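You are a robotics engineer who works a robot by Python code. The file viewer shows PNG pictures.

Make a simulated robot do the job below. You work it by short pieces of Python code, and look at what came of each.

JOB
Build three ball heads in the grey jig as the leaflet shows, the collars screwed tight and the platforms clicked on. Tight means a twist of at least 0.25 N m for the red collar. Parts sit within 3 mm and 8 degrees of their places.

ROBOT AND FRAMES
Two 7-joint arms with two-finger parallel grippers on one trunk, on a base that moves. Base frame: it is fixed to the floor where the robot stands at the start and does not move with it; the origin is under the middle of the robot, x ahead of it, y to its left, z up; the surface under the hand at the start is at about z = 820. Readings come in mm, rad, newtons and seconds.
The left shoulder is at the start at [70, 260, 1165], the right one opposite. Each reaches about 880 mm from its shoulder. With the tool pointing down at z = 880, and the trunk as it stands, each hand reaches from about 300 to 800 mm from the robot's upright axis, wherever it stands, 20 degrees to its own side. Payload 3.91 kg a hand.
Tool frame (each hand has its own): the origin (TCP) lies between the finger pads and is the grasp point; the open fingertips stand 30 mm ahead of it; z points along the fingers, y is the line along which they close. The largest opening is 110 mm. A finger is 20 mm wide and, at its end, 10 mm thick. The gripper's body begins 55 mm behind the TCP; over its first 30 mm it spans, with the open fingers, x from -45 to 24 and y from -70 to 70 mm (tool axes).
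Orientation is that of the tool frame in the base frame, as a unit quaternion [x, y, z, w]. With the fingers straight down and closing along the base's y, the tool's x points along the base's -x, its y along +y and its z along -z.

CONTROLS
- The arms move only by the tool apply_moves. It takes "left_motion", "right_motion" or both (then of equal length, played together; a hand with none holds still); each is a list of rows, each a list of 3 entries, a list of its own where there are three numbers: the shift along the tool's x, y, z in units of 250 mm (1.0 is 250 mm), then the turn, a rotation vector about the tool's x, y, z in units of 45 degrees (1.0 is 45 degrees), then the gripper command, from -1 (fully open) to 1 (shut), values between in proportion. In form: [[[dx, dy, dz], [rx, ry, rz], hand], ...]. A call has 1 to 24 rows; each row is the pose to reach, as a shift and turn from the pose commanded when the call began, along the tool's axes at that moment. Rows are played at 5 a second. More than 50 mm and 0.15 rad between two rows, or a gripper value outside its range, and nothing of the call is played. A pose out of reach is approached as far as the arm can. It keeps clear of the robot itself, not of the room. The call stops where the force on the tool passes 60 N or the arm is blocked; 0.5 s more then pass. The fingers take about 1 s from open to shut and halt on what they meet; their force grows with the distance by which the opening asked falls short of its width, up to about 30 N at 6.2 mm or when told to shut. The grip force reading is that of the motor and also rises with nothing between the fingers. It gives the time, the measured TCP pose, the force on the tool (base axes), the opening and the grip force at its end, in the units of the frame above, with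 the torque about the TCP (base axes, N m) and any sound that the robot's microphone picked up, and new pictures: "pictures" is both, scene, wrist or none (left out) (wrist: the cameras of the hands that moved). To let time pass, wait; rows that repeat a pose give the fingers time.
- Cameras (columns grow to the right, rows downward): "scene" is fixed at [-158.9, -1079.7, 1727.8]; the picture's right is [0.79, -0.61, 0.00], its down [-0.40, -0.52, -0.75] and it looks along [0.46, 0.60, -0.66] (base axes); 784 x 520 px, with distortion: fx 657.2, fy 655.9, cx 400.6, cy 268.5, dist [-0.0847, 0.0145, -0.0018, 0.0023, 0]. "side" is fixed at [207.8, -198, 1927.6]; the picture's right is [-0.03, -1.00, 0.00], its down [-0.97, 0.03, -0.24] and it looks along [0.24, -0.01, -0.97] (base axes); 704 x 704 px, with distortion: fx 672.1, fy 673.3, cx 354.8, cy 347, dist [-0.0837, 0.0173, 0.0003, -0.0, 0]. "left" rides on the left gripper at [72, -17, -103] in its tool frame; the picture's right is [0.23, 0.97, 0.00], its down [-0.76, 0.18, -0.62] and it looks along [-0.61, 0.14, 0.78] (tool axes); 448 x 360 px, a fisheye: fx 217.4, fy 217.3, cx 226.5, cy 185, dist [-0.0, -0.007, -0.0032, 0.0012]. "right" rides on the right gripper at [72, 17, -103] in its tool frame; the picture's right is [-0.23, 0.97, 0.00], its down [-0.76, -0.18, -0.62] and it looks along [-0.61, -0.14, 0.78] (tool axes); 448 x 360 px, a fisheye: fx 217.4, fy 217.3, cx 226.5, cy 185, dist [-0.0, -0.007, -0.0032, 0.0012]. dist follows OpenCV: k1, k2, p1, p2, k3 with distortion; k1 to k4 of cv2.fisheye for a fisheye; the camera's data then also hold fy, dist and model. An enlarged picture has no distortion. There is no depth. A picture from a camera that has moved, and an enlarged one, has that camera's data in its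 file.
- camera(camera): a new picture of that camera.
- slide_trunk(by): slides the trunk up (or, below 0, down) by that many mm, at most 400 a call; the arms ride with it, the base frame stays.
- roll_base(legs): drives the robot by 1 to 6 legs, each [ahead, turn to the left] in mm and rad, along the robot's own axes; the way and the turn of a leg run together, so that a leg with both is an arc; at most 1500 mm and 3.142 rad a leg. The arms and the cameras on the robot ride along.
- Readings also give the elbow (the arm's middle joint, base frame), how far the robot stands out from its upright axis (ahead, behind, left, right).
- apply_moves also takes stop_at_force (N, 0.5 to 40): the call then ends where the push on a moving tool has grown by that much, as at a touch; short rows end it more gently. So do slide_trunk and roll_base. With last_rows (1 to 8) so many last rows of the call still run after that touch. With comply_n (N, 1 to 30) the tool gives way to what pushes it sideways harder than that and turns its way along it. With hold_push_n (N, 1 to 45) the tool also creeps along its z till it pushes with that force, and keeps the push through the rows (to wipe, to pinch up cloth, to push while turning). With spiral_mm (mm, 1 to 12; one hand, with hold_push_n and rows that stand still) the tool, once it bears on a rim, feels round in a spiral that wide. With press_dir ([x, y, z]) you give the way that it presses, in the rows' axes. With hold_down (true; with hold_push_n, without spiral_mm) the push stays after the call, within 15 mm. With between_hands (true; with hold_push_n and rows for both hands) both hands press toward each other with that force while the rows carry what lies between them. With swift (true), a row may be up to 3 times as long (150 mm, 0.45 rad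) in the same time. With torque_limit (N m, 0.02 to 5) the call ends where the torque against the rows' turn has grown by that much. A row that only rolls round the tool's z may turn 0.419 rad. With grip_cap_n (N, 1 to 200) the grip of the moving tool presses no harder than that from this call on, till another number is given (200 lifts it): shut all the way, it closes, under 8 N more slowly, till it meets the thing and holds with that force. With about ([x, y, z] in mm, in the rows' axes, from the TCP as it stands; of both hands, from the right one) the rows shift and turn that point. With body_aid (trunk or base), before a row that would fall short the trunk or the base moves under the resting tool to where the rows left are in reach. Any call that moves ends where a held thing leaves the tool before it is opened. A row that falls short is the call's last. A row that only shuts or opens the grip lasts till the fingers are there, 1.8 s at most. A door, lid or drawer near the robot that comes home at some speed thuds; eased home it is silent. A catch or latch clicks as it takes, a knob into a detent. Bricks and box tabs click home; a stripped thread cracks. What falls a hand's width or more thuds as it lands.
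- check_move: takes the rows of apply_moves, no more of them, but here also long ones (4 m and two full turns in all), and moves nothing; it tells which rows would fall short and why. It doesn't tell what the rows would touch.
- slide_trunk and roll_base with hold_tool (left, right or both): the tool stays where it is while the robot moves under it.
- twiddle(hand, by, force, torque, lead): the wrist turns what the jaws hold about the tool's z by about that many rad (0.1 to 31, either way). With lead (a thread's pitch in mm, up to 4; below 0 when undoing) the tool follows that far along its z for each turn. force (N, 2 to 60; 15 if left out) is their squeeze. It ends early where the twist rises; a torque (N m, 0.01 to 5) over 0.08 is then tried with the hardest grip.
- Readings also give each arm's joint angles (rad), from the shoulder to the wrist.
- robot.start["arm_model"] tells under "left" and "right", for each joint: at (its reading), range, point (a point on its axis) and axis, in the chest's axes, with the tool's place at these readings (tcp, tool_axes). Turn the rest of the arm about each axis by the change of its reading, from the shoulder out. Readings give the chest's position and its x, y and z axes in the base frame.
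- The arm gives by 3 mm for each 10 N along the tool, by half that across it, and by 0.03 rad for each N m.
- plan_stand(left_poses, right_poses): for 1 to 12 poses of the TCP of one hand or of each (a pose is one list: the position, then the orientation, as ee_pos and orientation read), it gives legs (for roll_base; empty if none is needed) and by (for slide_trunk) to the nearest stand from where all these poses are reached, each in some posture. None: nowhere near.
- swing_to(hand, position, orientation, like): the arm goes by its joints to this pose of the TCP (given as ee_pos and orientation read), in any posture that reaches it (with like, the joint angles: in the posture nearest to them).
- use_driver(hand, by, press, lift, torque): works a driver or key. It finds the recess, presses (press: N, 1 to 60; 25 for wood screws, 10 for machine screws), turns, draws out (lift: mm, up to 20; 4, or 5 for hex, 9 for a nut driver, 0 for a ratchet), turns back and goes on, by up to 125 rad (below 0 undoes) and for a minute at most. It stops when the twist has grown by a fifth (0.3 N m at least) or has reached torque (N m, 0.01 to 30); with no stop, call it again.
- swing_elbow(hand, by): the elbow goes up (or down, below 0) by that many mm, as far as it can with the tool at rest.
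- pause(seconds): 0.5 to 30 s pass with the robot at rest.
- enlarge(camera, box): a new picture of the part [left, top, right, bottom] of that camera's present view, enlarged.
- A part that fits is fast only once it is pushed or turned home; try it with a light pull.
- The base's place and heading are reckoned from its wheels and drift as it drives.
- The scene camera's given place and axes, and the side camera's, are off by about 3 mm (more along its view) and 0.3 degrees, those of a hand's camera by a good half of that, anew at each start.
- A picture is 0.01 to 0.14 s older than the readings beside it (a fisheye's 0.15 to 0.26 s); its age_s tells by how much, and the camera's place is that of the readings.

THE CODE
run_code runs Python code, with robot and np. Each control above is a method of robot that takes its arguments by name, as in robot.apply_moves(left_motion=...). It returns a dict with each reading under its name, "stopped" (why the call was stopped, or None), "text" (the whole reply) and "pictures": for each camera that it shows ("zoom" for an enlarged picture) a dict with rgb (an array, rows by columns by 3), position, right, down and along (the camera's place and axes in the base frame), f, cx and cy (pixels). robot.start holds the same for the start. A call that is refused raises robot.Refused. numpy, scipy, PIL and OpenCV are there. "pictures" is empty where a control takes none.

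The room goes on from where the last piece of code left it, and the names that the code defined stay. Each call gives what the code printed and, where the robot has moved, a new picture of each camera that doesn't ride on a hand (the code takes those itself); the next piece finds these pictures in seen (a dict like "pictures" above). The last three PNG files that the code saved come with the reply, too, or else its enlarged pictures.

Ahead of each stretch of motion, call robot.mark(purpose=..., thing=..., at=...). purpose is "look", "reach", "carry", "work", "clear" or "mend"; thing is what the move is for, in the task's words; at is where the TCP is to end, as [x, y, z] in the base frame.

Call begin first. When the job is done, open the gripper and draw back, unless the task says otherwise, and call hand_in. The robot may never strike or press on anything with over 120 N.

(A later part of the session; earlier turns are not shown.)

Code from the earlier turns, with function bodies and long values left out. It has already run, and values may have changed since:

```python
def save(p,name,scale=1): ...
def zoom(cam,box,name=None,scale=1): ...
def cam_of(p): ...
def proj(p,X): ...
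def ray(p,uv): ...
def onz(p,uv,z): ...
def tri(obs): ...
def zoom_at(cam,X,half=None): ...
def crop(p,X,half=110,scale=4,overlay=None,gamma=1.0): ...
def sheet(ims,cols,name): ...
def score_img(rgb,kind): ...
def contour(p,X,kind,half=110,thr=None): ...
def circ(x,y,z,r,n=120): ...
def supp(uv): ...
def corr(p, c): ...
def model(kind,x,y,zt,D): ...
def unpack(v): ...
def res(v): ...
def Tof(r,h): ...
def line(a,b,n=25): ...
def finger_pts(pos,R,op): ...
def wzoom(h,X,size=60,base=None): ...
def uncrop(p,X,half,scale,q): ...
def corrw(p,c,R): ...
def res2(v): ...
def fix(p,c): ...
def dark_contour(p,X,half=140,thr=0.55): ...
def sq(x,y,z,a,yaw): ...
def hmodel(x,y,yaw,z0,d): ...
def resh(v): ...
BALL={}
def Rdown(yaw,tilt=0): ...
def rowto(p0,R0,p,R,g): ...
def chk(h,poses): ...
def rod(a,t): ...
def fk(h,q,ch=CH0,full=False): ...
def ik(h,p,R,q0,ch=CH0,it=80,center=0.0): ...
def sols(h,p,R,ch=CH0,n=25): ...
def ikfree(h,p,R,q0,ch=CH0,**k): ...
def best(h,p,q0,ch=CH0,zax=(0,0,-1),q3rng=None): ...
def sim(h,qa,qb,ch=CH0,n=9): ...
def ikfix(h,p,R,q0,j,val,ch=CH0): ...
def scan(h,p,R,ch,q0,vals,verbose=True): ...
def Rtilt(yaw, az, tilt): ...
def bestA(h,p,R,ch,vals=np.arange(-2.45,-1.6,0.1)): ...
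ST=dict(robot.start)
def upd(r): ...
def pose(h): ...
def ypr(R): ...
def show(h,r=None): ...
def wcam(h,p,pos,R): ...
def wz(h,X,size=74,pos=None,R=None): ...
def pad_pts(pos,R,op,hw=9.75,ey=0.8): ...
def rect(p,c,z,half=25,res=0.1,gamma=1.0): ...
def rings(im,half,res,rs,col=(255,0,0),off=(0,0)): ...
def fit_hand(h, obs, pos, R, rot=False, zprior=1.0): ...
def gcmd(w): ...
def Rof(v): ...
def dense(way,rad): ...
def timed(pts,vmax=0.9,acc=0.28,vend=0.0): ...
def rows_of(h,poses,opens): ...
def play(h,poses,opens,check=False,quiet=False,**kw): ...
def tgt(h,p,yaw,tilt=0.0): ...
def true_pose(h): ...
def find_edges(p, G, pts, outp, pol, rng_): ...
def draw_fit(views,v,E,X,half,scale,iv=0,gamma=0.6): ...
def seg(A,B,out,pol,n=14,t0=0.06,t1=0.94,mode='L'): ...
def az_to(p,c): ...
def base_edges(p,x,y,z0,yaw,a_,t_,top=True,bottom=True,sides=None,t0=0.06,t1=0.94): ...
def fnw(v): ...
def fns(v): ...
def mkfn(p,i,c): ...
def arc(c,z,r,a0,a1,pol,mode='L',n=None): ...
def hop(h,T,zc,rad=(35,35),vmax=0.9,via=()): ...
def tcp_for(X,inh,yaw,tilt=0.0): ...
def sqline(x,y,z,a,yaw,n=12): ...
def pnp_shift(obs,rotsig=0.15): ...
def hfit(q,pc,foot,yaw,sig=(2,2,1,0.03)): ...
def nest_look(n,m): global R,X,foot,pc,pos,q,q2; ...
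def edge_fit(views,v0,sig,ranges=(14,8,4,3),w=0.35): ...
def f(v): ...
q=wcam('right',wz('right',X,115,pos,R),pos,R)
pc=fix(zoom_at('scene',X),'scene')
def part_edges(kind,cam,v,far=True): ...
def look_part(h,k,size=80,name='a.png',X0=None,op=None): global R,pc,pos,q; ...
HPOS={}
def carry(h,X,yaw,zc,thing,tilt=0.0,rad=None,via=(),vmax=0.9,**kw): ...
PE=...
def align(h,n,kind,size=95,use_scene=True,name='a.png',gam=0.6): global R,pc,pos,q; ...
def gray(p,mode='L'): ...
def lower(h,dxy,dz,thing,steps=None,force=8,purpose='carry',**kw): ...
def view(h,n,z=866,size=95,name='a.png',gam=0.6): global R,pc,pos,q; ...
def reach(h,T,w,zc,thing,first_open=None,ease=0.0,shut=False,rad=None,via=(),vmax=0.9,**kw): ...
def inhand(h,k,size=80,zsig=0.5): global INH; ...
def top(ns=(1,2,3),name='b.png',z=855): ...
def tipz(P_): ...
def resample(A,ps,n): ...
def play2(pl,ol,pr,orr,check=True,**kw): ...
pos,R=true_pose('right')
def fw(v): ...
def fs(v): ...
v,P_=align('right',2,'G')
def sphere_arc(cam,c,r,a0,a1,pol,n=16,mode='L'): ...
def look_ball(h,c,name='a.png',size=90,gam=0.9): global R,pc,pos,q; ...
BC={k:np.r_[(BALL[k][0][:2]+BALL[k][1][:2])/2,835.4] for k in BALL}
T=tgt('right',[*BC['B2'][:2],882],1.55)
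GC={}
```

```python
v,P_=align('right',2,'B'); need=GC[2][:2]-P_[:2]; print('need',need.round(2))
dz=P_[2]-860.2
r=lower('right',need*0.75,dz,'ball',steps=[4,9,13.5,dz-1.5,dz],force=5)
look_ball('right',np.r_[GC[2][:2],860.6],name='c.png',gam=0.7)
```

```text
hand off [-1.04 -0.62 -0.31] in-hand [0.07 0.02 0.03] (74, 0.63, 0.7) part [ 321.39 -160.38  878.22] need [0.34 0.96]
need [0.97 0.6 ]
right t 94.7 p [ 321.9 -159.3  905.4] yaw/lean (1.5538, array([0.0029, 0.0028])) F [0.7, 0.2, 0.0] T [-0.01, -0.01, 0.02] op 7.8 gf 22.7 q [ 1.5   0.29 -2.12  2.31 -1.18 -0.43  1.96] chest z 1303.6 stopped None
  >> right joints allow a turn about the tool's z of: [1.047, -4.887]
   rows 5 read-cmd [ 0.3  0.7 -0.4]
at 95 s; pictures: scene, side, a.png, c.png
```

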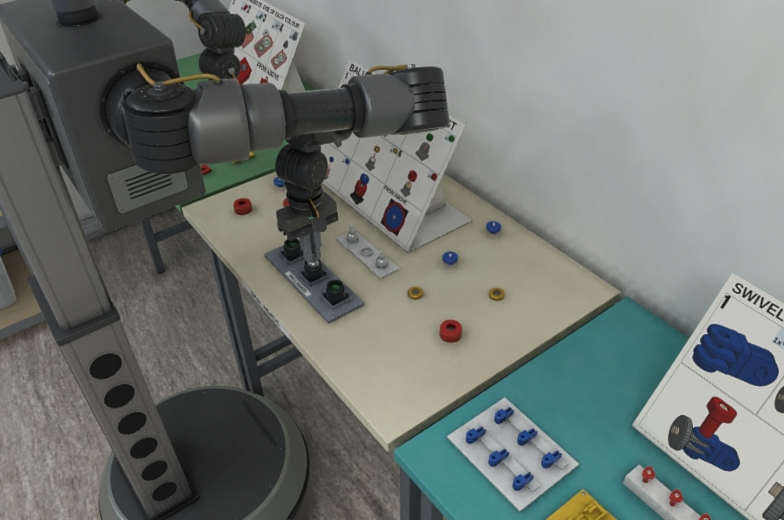

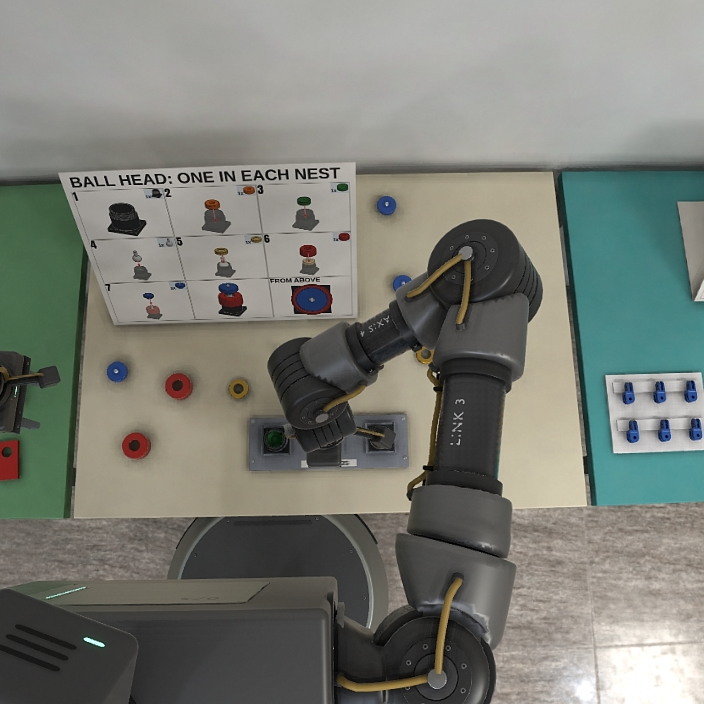

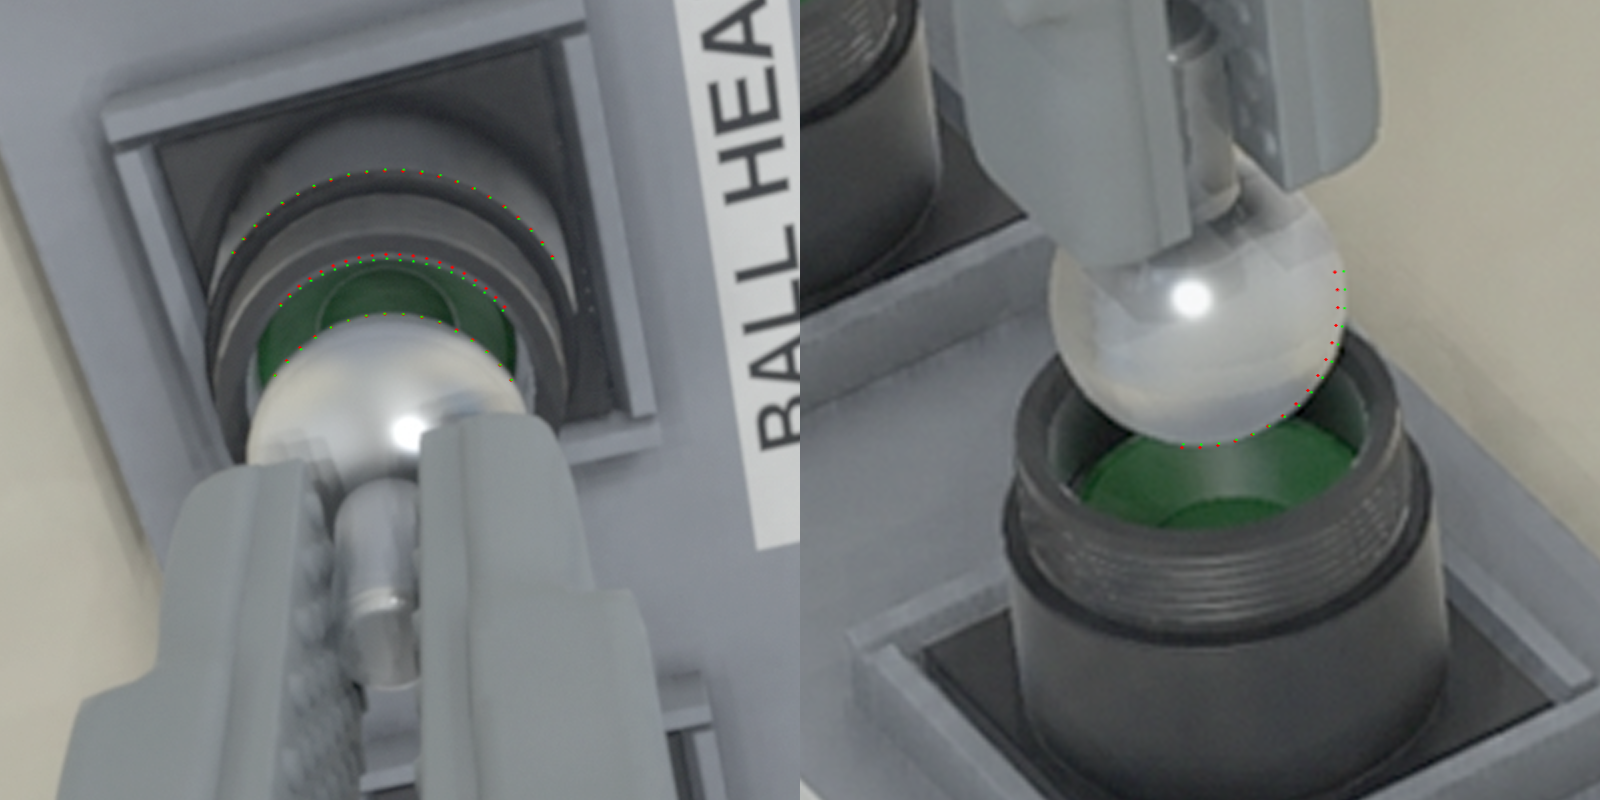

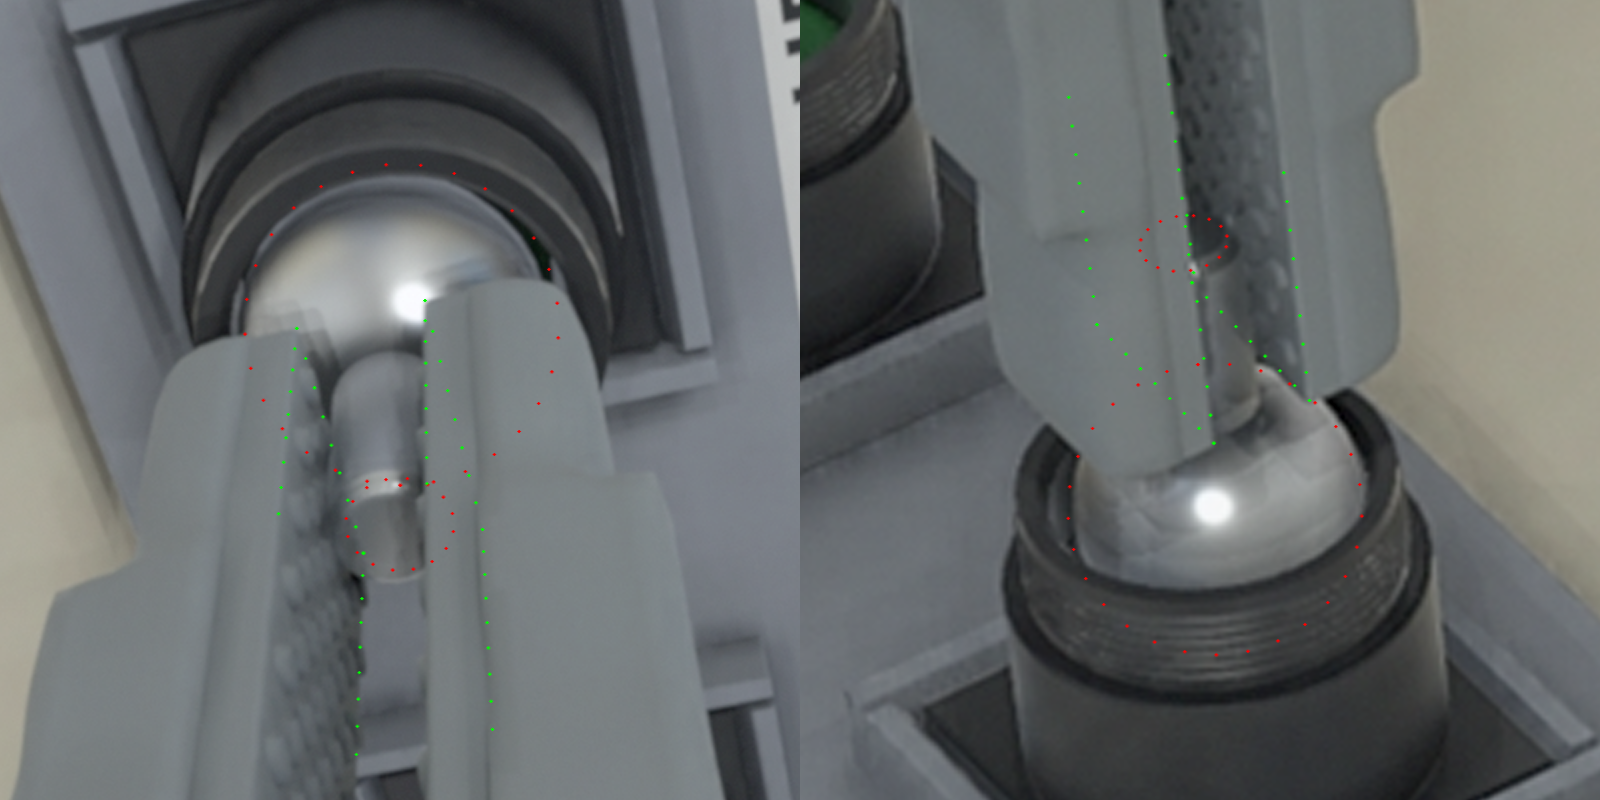

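```python
r=lower('right',np.array([-0.1,0.0]),1.5,'ball',steps=[1.5],force=5)
look_ball('right',np.r_[GC[2][:2],860.0],name='c.png',gam=0.7)
```

```text
right t 95.2 p [ 321.3 -159.4  905.2] yaw/lean (1.5538, array([0.0029, 0.0028])) F [0.3, -1.0, 3.5] T [-0.04, -0.02, 0.0] op 7.8 gf 22.6 q [ 1.5   0.29 -2.12  2.31 -1.18 -0.43  1.96] chest z 1303.7 stopped None
  >> right joints allow a turn about the tool's z of: [1.047, -4.887]
   rows 1 read-cmd [-0.2  0.6  0.9]
at 95 s; pictures: scene, side, c.png
```

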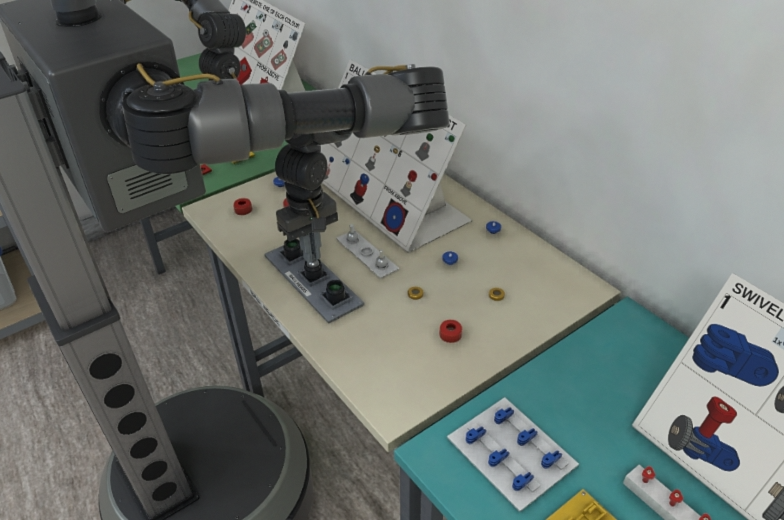

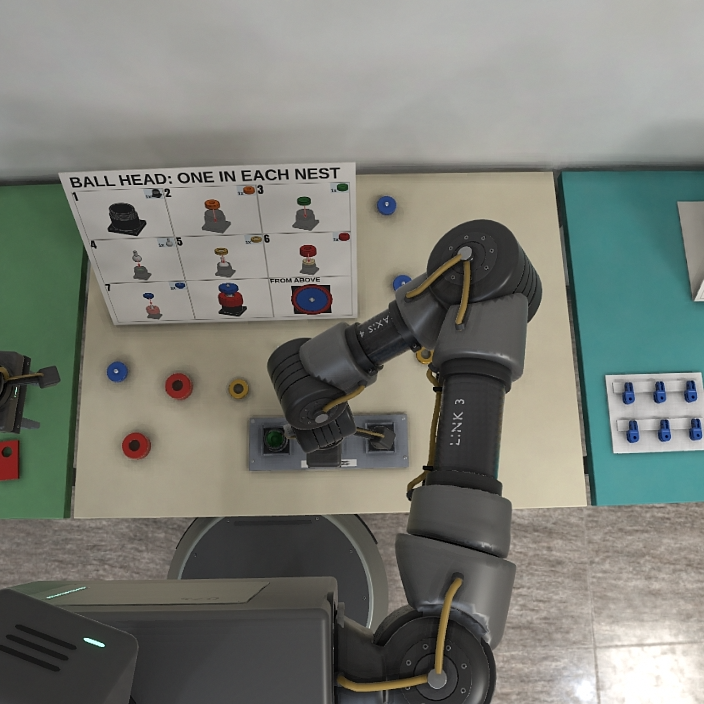

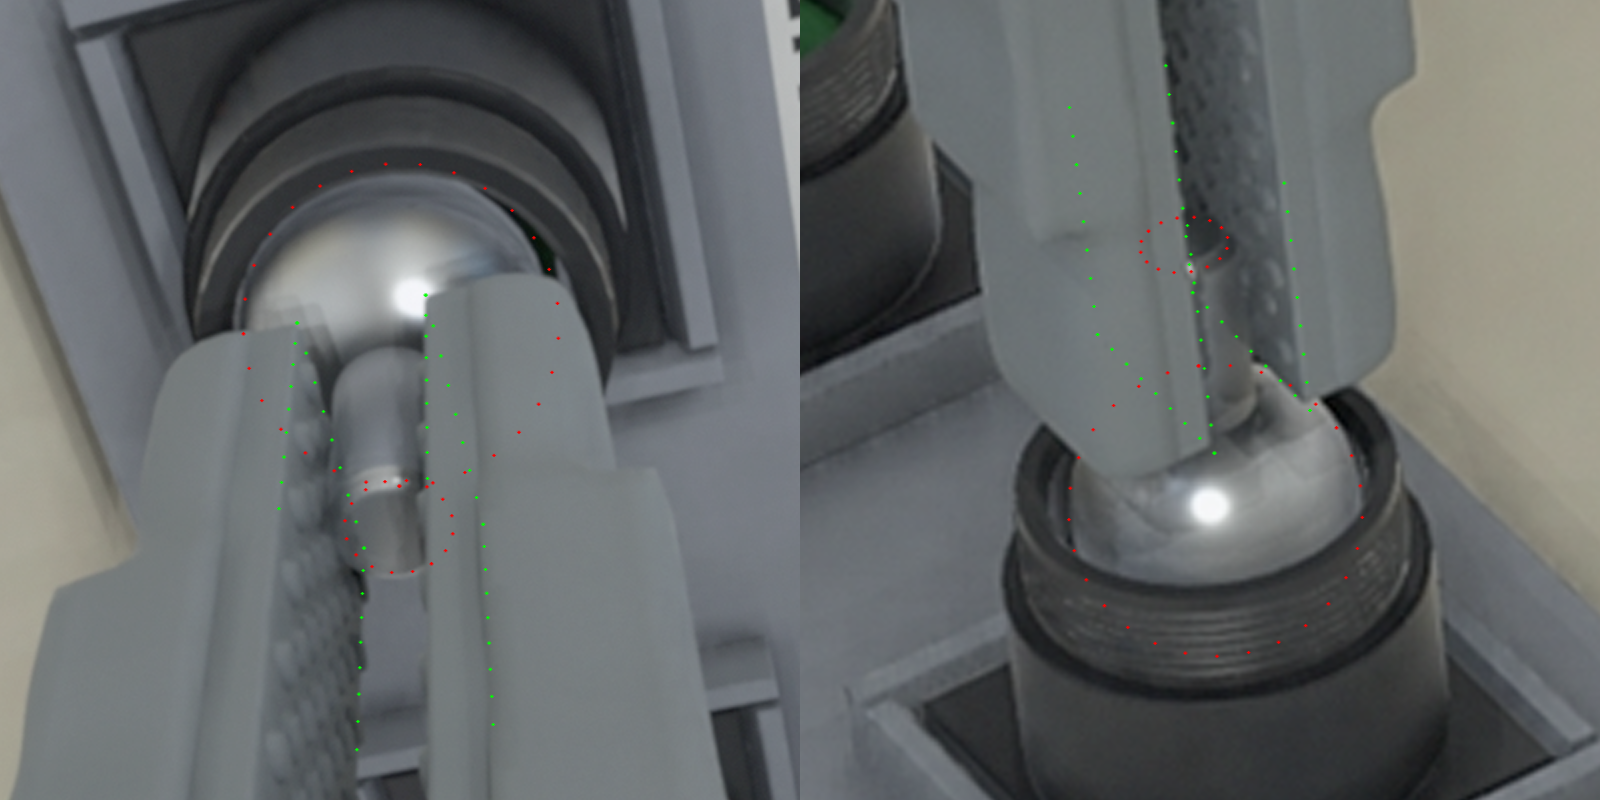

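```python
T=tgt('right',[*BC['B1'][:2],882.5],1.55)
r=reach('right',T,22,940,'ball',first_open=24,ease=0.7,shut=True,rad=((13,40),(45,28)))
look_ball('right',BC['B1'])
def stems(ns=(1,2,3),name='b.png',zc=860.2):
    ims=[]
    for c,hf,sc in (('side',83,3),('scene',125,2)):
        for n in ns:
            X=np.r_[HPOS[n],zc+(14 if c=='side' else 6)]; p=fix(zoom_at(c,X),c)
            ov=[(circ(*HPOS[n],zc+29.6,4.0,12),(255,0,0))]
            ims.append(crop(p,X,hf,sc,overlay=ov,gamma=0.75)[0][:498,:498])
    sheet(ims,len(ns),name)
stems((2,3))
```

```text
right t 99.8 p [ 454.9 -105.8  881.2] yaw/lean (1.5453, array([ 0.0057, -0.0001])) F [-1.4, 0.0, 0.0] T [0.0, -0.03, -0.02] op 7.7 gf 15.1 q [ 1.51  0.2  -2.07  1.76 -1.08 -0.16  1.56] chest z 1298.6 stopped None
  >> right joints allow a turn about the tool's z of: [1.571, -4.712]
   rows 14 read-cmd [-0.7 -0.5 -0.7]
at 100 s; pictures: scene, side, a.png, b.png
```

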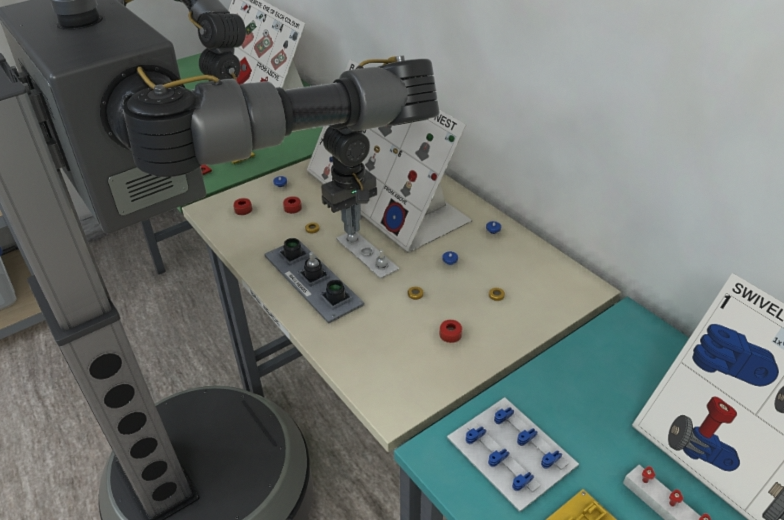

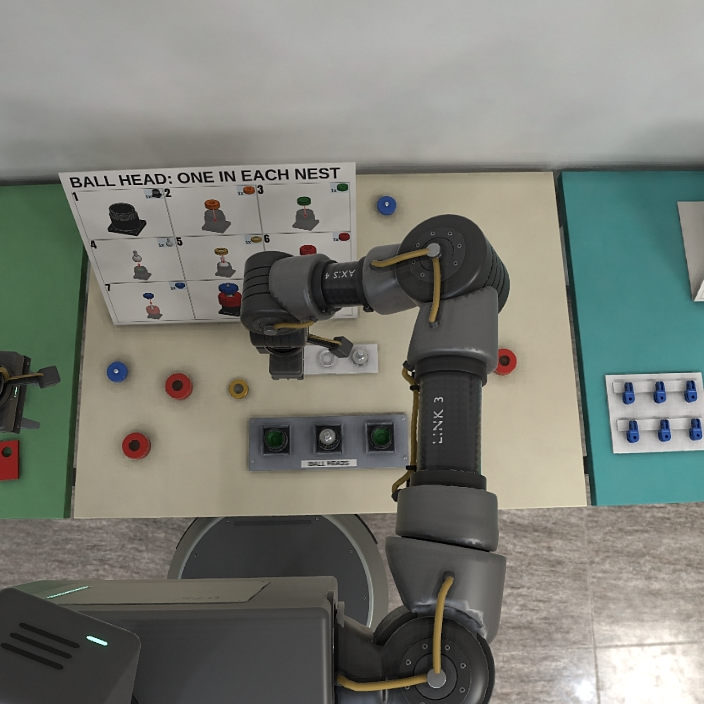

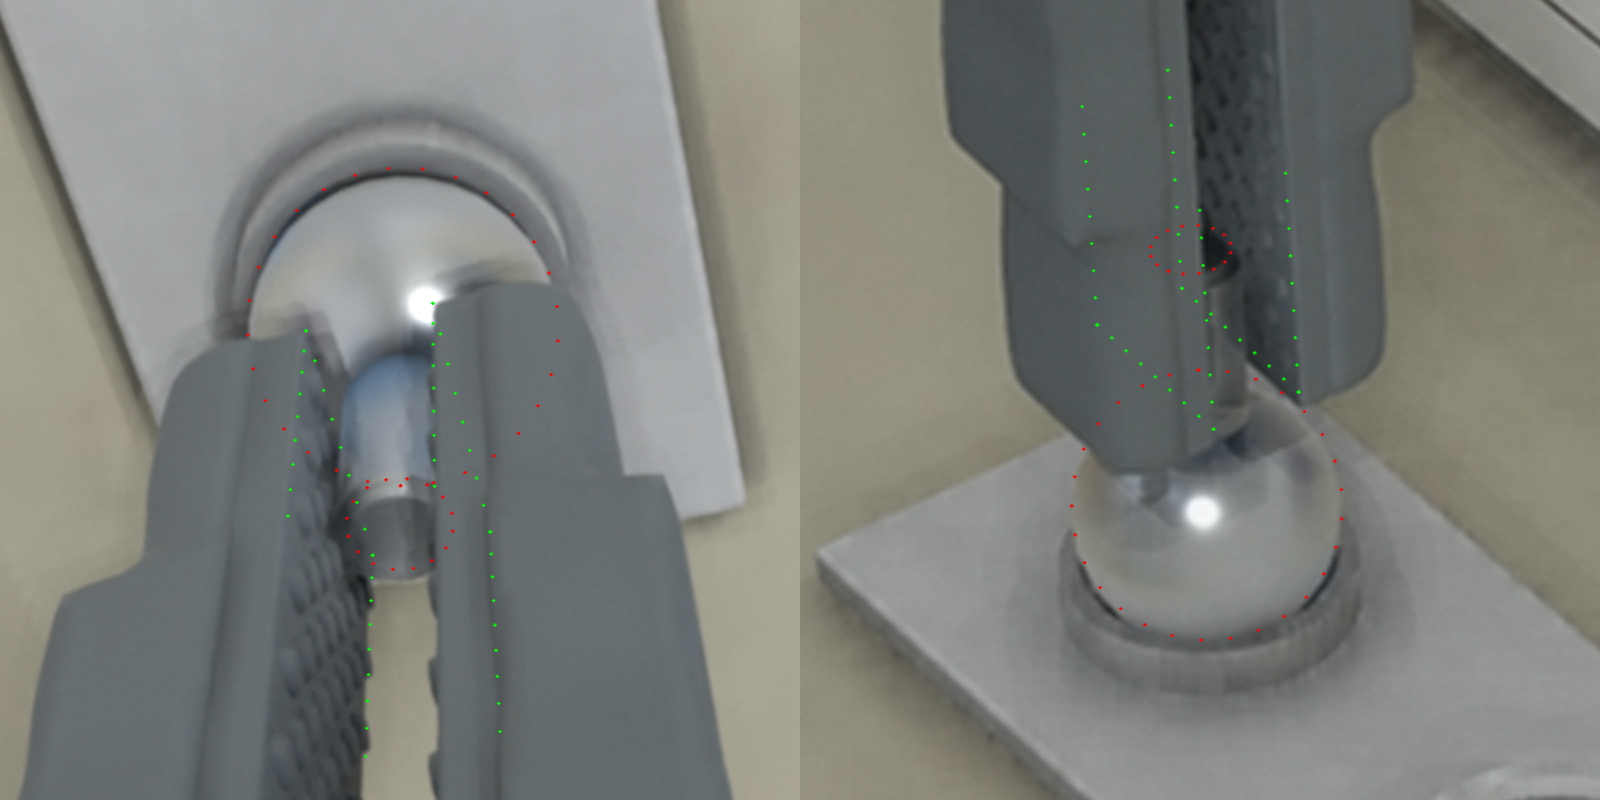

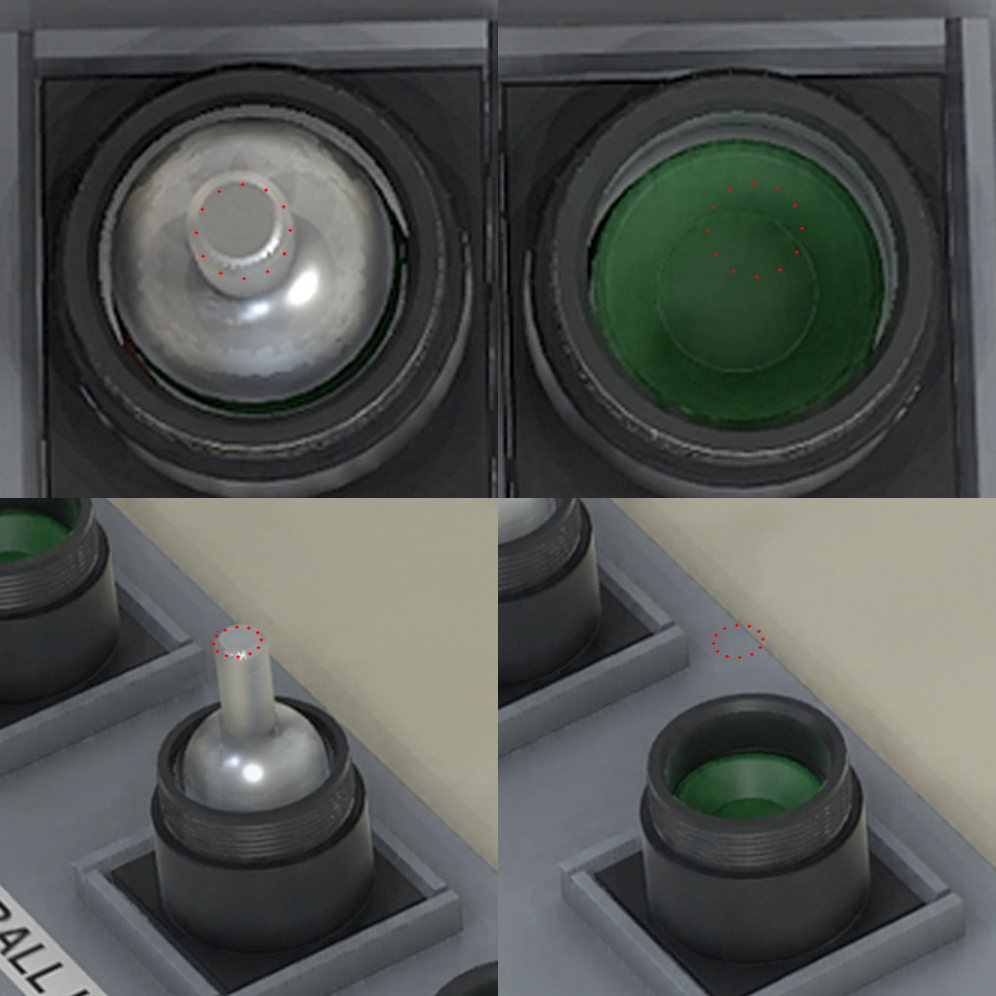

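```python
INH=np.array([-0.3,0.0,46.3])
r=carry('right',[*GC[1][:2],878.5],1.55,937,'ball',rad=((22,40),(40,9)),vmax=0.8)
v,P_=align('right',1,'B'); need=GC[1][:2]-P_[:2]; print('need',need.round(2))
if np.linalg.norm(need)<2.5:
    dz=P_[2]-859.3
    r=lower('right',need*0.65,dz,'ball',steps=[4,9,13.5,dz-1.5,dz],force=6)
    look_ball('right',np.r_[GC[1][:2],860.2],name='c.png',gam=0.7)
```

```text
right t 102.1 p [319.4 -73.3 923.6] yaw/lean (1.5453, array([ 0.0028, -0.0029])) F [0.6, -0.2, 0.2] T [0.02, 0.0, -0.03] op 7.7 gf 15.1 q [ 1.54  0.05 -2.03  2.22 -1.22 -0.3   2.15] chest z 1299.1 stopped None
  >> right joints allow a turn about the tool's z of: [0.873, -5.061]
   rows 9 read-cmd [-0.7  2.  -0.6]
hand off [-0.52  0.03 -0.4 ] in-hand [-0.1   0.1   0.01] (74, 0.47, 0.82) part [320.94 -74.16 878.1 ] need [ 0.82 -0.49]
need [ 0.63 -0.12]
right t 103.4 p [320.5 -75.4 904.4] yaw/lean (1.5453, array([ 0.0028, -0.0029])) F [0.1, 0.7, 0.8] T [0.0, -0.02, 0.03] op 7.7 gf 15.2 q [ 1.51  0.05 -2.06  2.18 -1.19 -0.33  2.11] chest z 1298.4 stopped None
  >> right joints allow a turn about the tool's z of: [0.873, -5.061]
   rows 5 read-cmd [ 0. -0. -1.]
at 103 s; pictures: scene, side, a.png, c.png
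```

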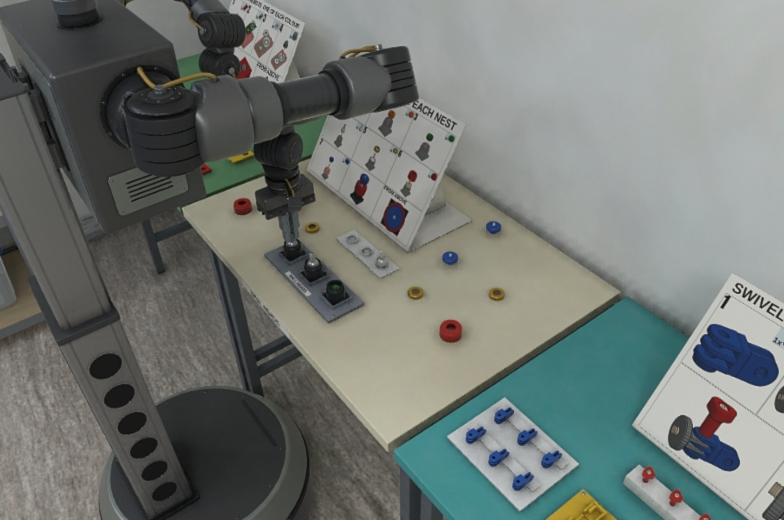

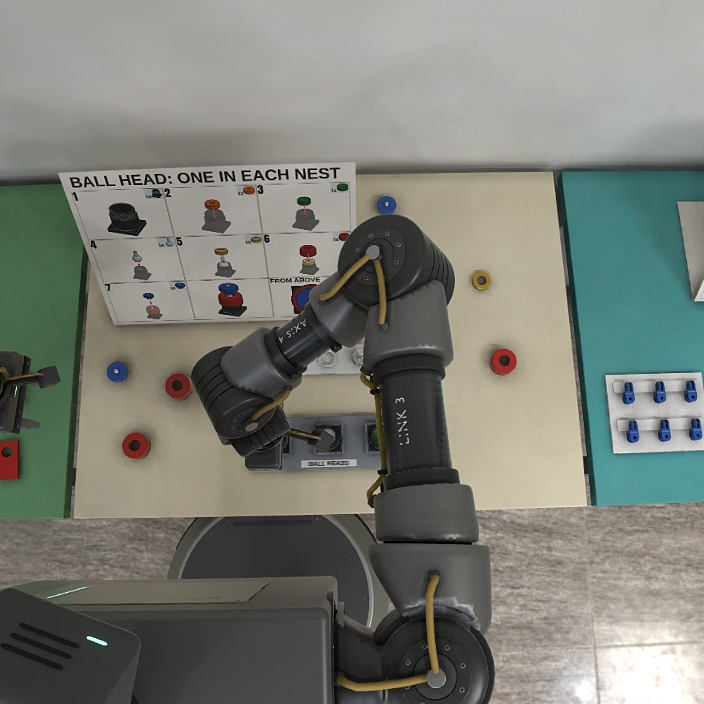

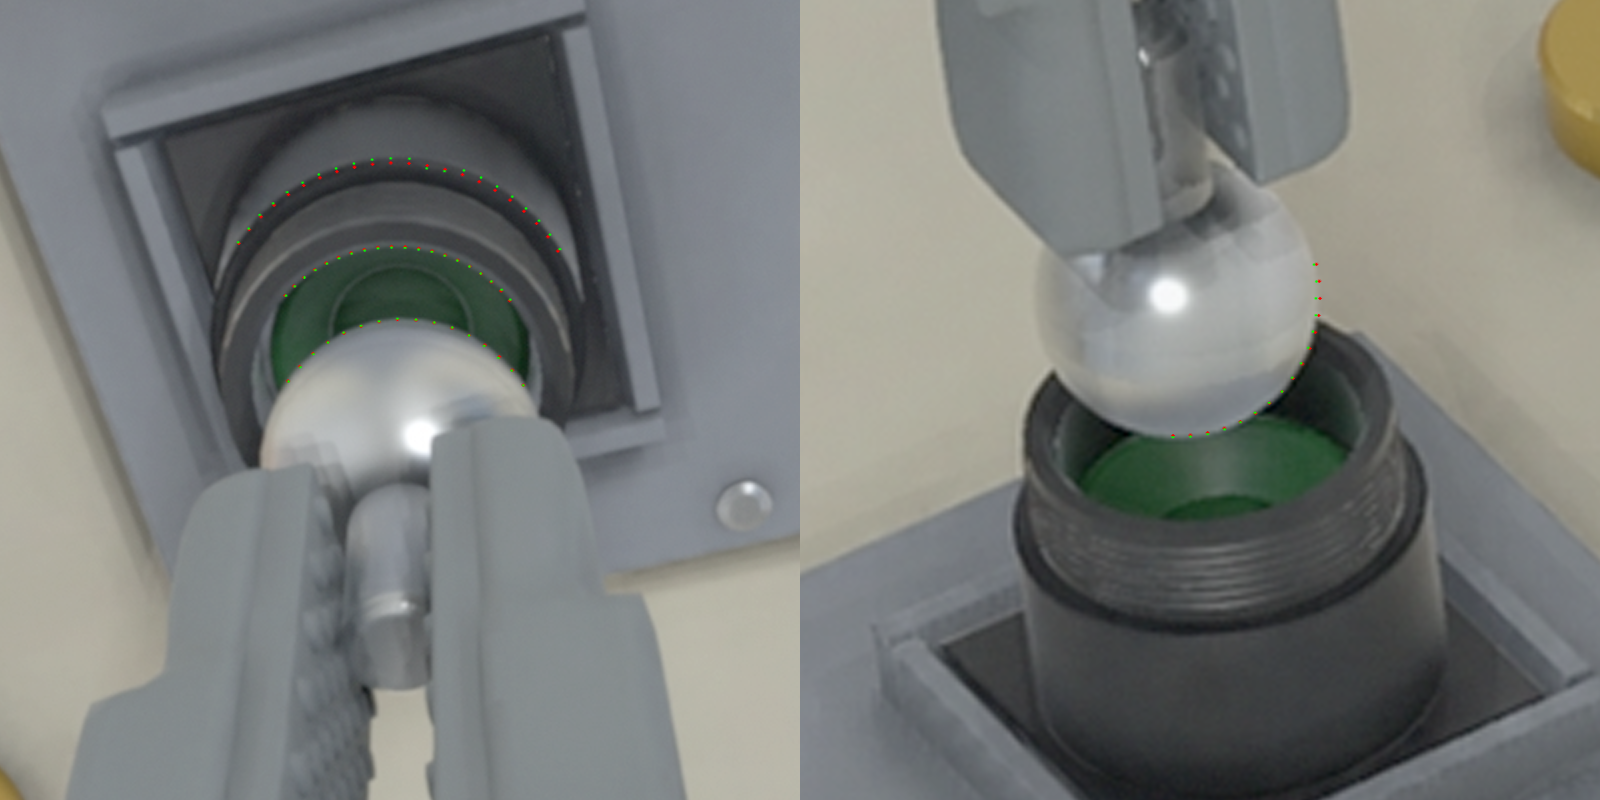

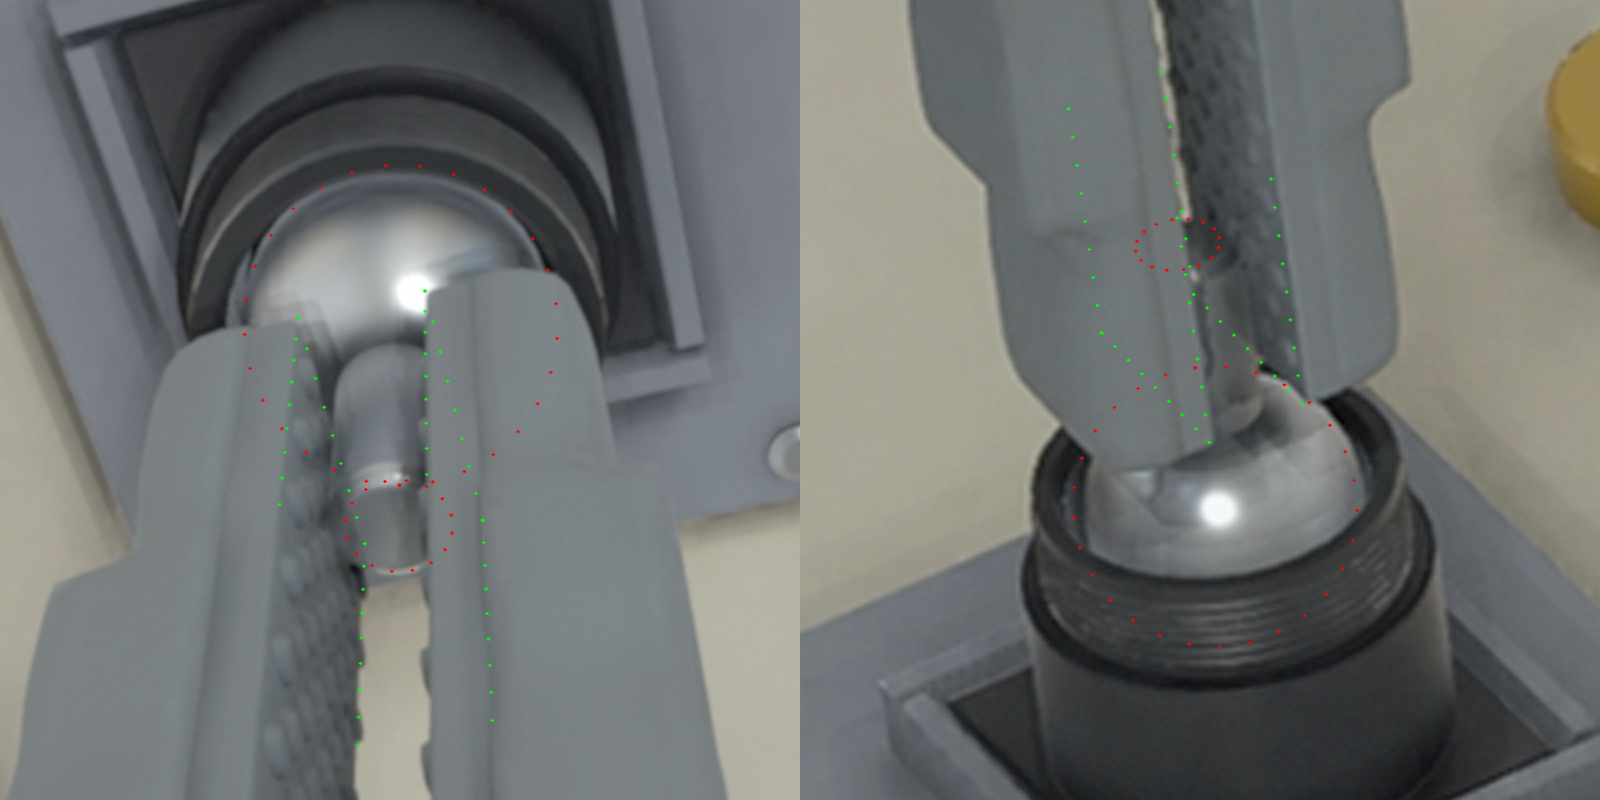

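```python
T=tgt('right',[*BC['B3'][:2],882.5],1.55)
r=reach('right',T,22,940,'ball',first_open=24,shut=True,rad=((13,40),(45,28)))
look_ball('right',BC['B3']); stems((1,2))
```

```text
right t 108.1 p [ 453.8 -215.4  881.3] yaw/lean (1.5482, array([-0.0028,  0.    ])) F [0.2, -0.4, 0.3] T [0.02, 0.03, -0.01] op 7.7 gf 22.5 q [ 1.52  0.48 -2.11  1.86 -1.03 -0.2   1.36] chest z 1303.5 stopped None
  >> right joints allow a turn about the tool's z of: [1.745, -4.363]
   rows 14 read-cmd [-1.3  0.2 -0.6]
at 108 s; pictures: scene, side, a.png, b.png
```

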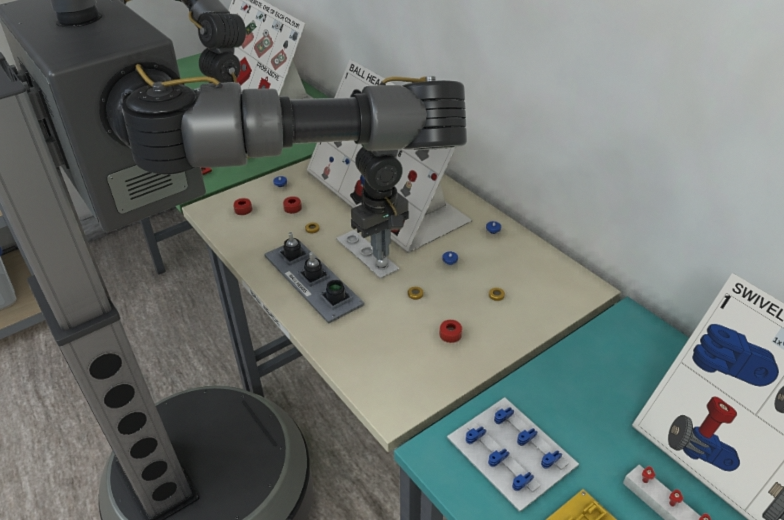

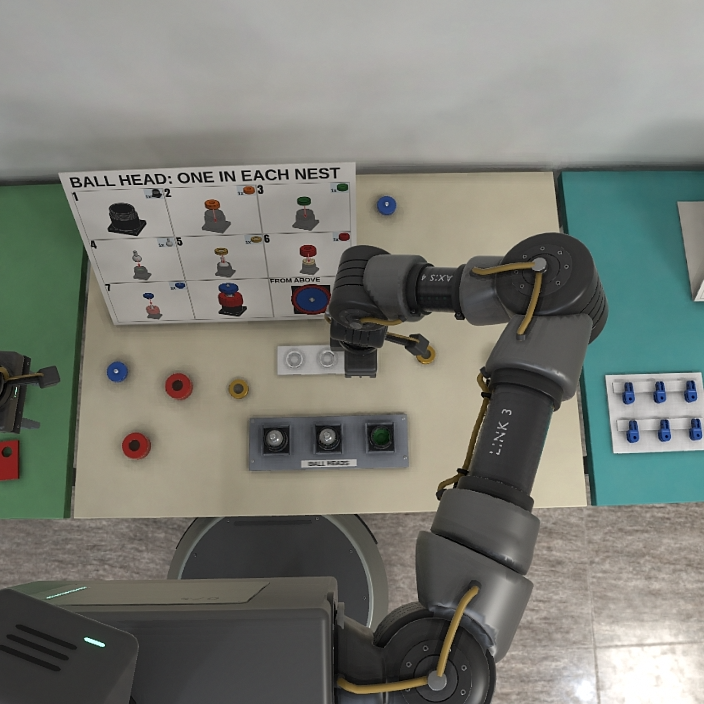

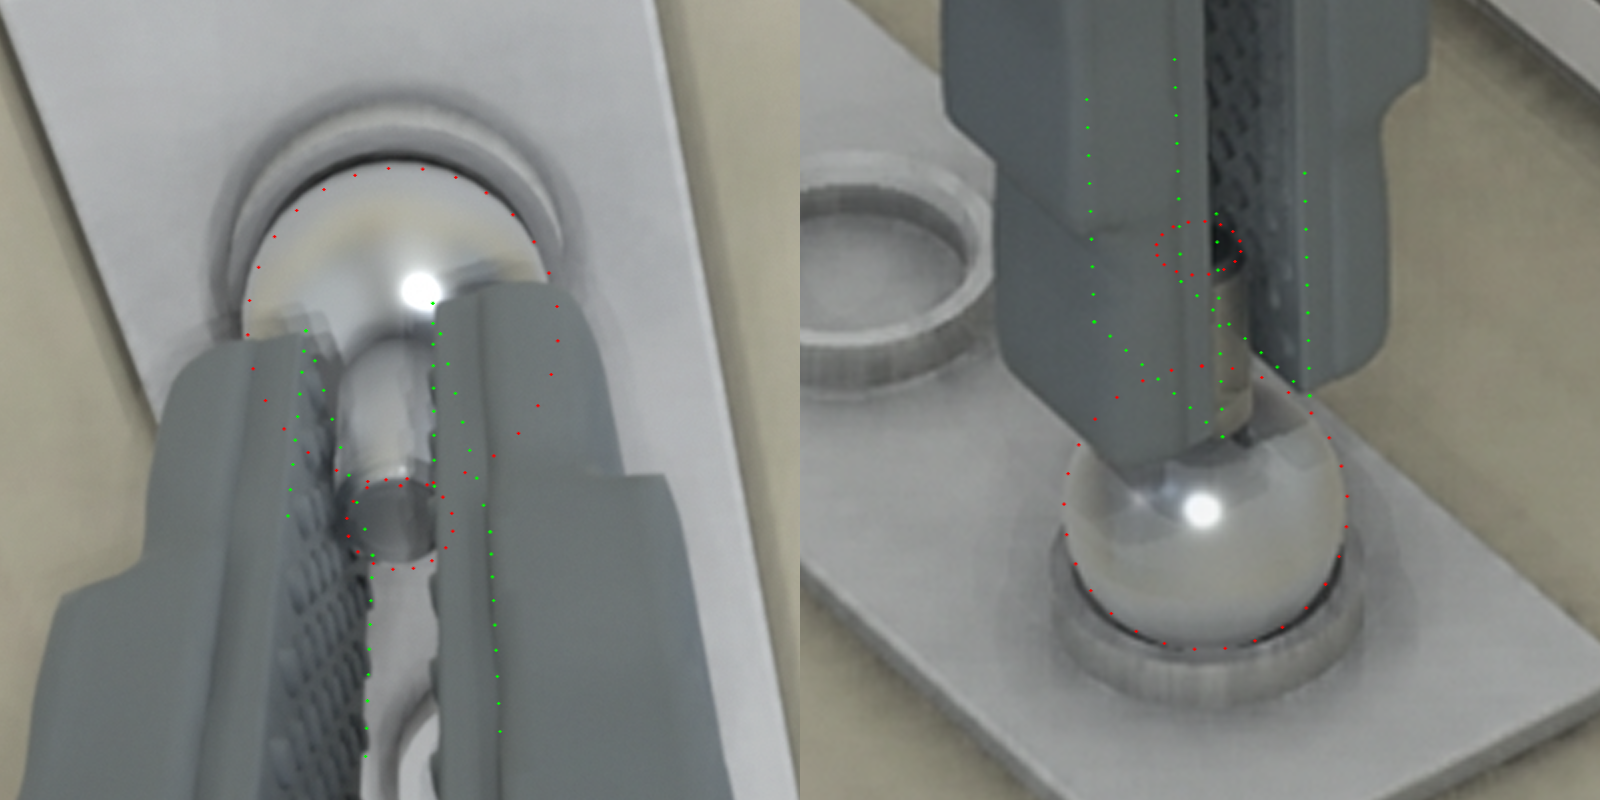

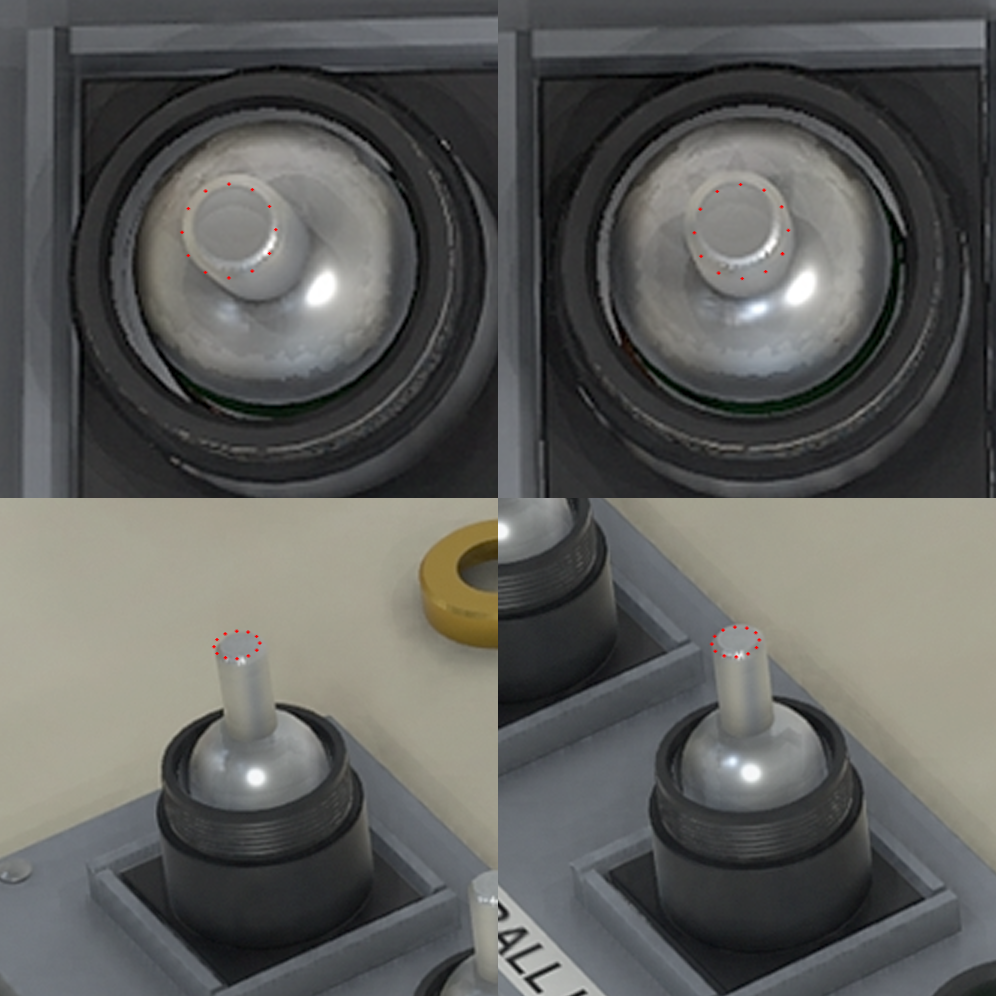

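```python
INH=np.array([0.6,-0.2,47.0])
r=carry('right',[*GC[3][:2],878.5],1.55,936,'ball',rad=((22,40),(40,8)),vmax=0.8)
v,P_=align('right',3,'B'); need=GC[3][:2]+[0.3,0]-P_[:2]; print('need',need.round(2))
if np.linalg.norm(need)<2.5:
    dz=P_[2]-859.3
    r=lower('right',need*0.55,dz,'ball',steps=[4,9,13.5,dz-1.5,dz],force=6)
    look_ball('right',np.r_[GC[3][:2],860.2],name='c.png',gam=0.7)
```

```text
right t 110.3 p [ 319.  -244.2  923.8] yaw/lean (1.5482, array([0.0014, 0.0014])) F [0.5, -0.3, -0.2] T [-0.03, -0.02, 0.01] op 8.0 gf 13.2 q [ 1.58  0.58 -2.17  2.43 -1.15 -0.44  1.78] chest z 1298.1 stopped None
  >> right joints allow a turn about the tool's z of: [1.222, -4.712]
   rows 9 read-cmd [ 0.3  0.4 -1.1]
hand off [-0.14  0.58 -0.02] in-hand [-0.01 -0.22 -0.12] (74, 1.19, 0.59) part [ 320.26 -244.1   878.37] need [ 1.04 -0.32]
need [ 0.46 -0.35]
right t 111.9 p [ 319.9 -245.   908.3] yaw/lean (1.5482, array([0.0014, 0.0014])) F [0.2, -1.0, 1.5] T [0.02, 0.03, 0.02] op 8.0 gf 13.5 q [ 1.53  0.58 -2.17  2.39 -1.14 -0.46  1.74] chest z 1298.1 stopped stopped in row 5 (right hand): the force on the tool changed by as much as was asked; the commanded pose now lies on the row's line, as far along as the tool got
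  >> right joints allow a turn about the tool's z of: [1.222, -4.712] | stopped in row 5 (right hand): the force on the tool changed by as much as was asked; the commanded pose now lies on the row's line, as far along as the tool got
   rows 5 read-cmd [  1.2  -0.4 -16.6]
at 112 s; pictures: scene, side, a.png, c.png
```

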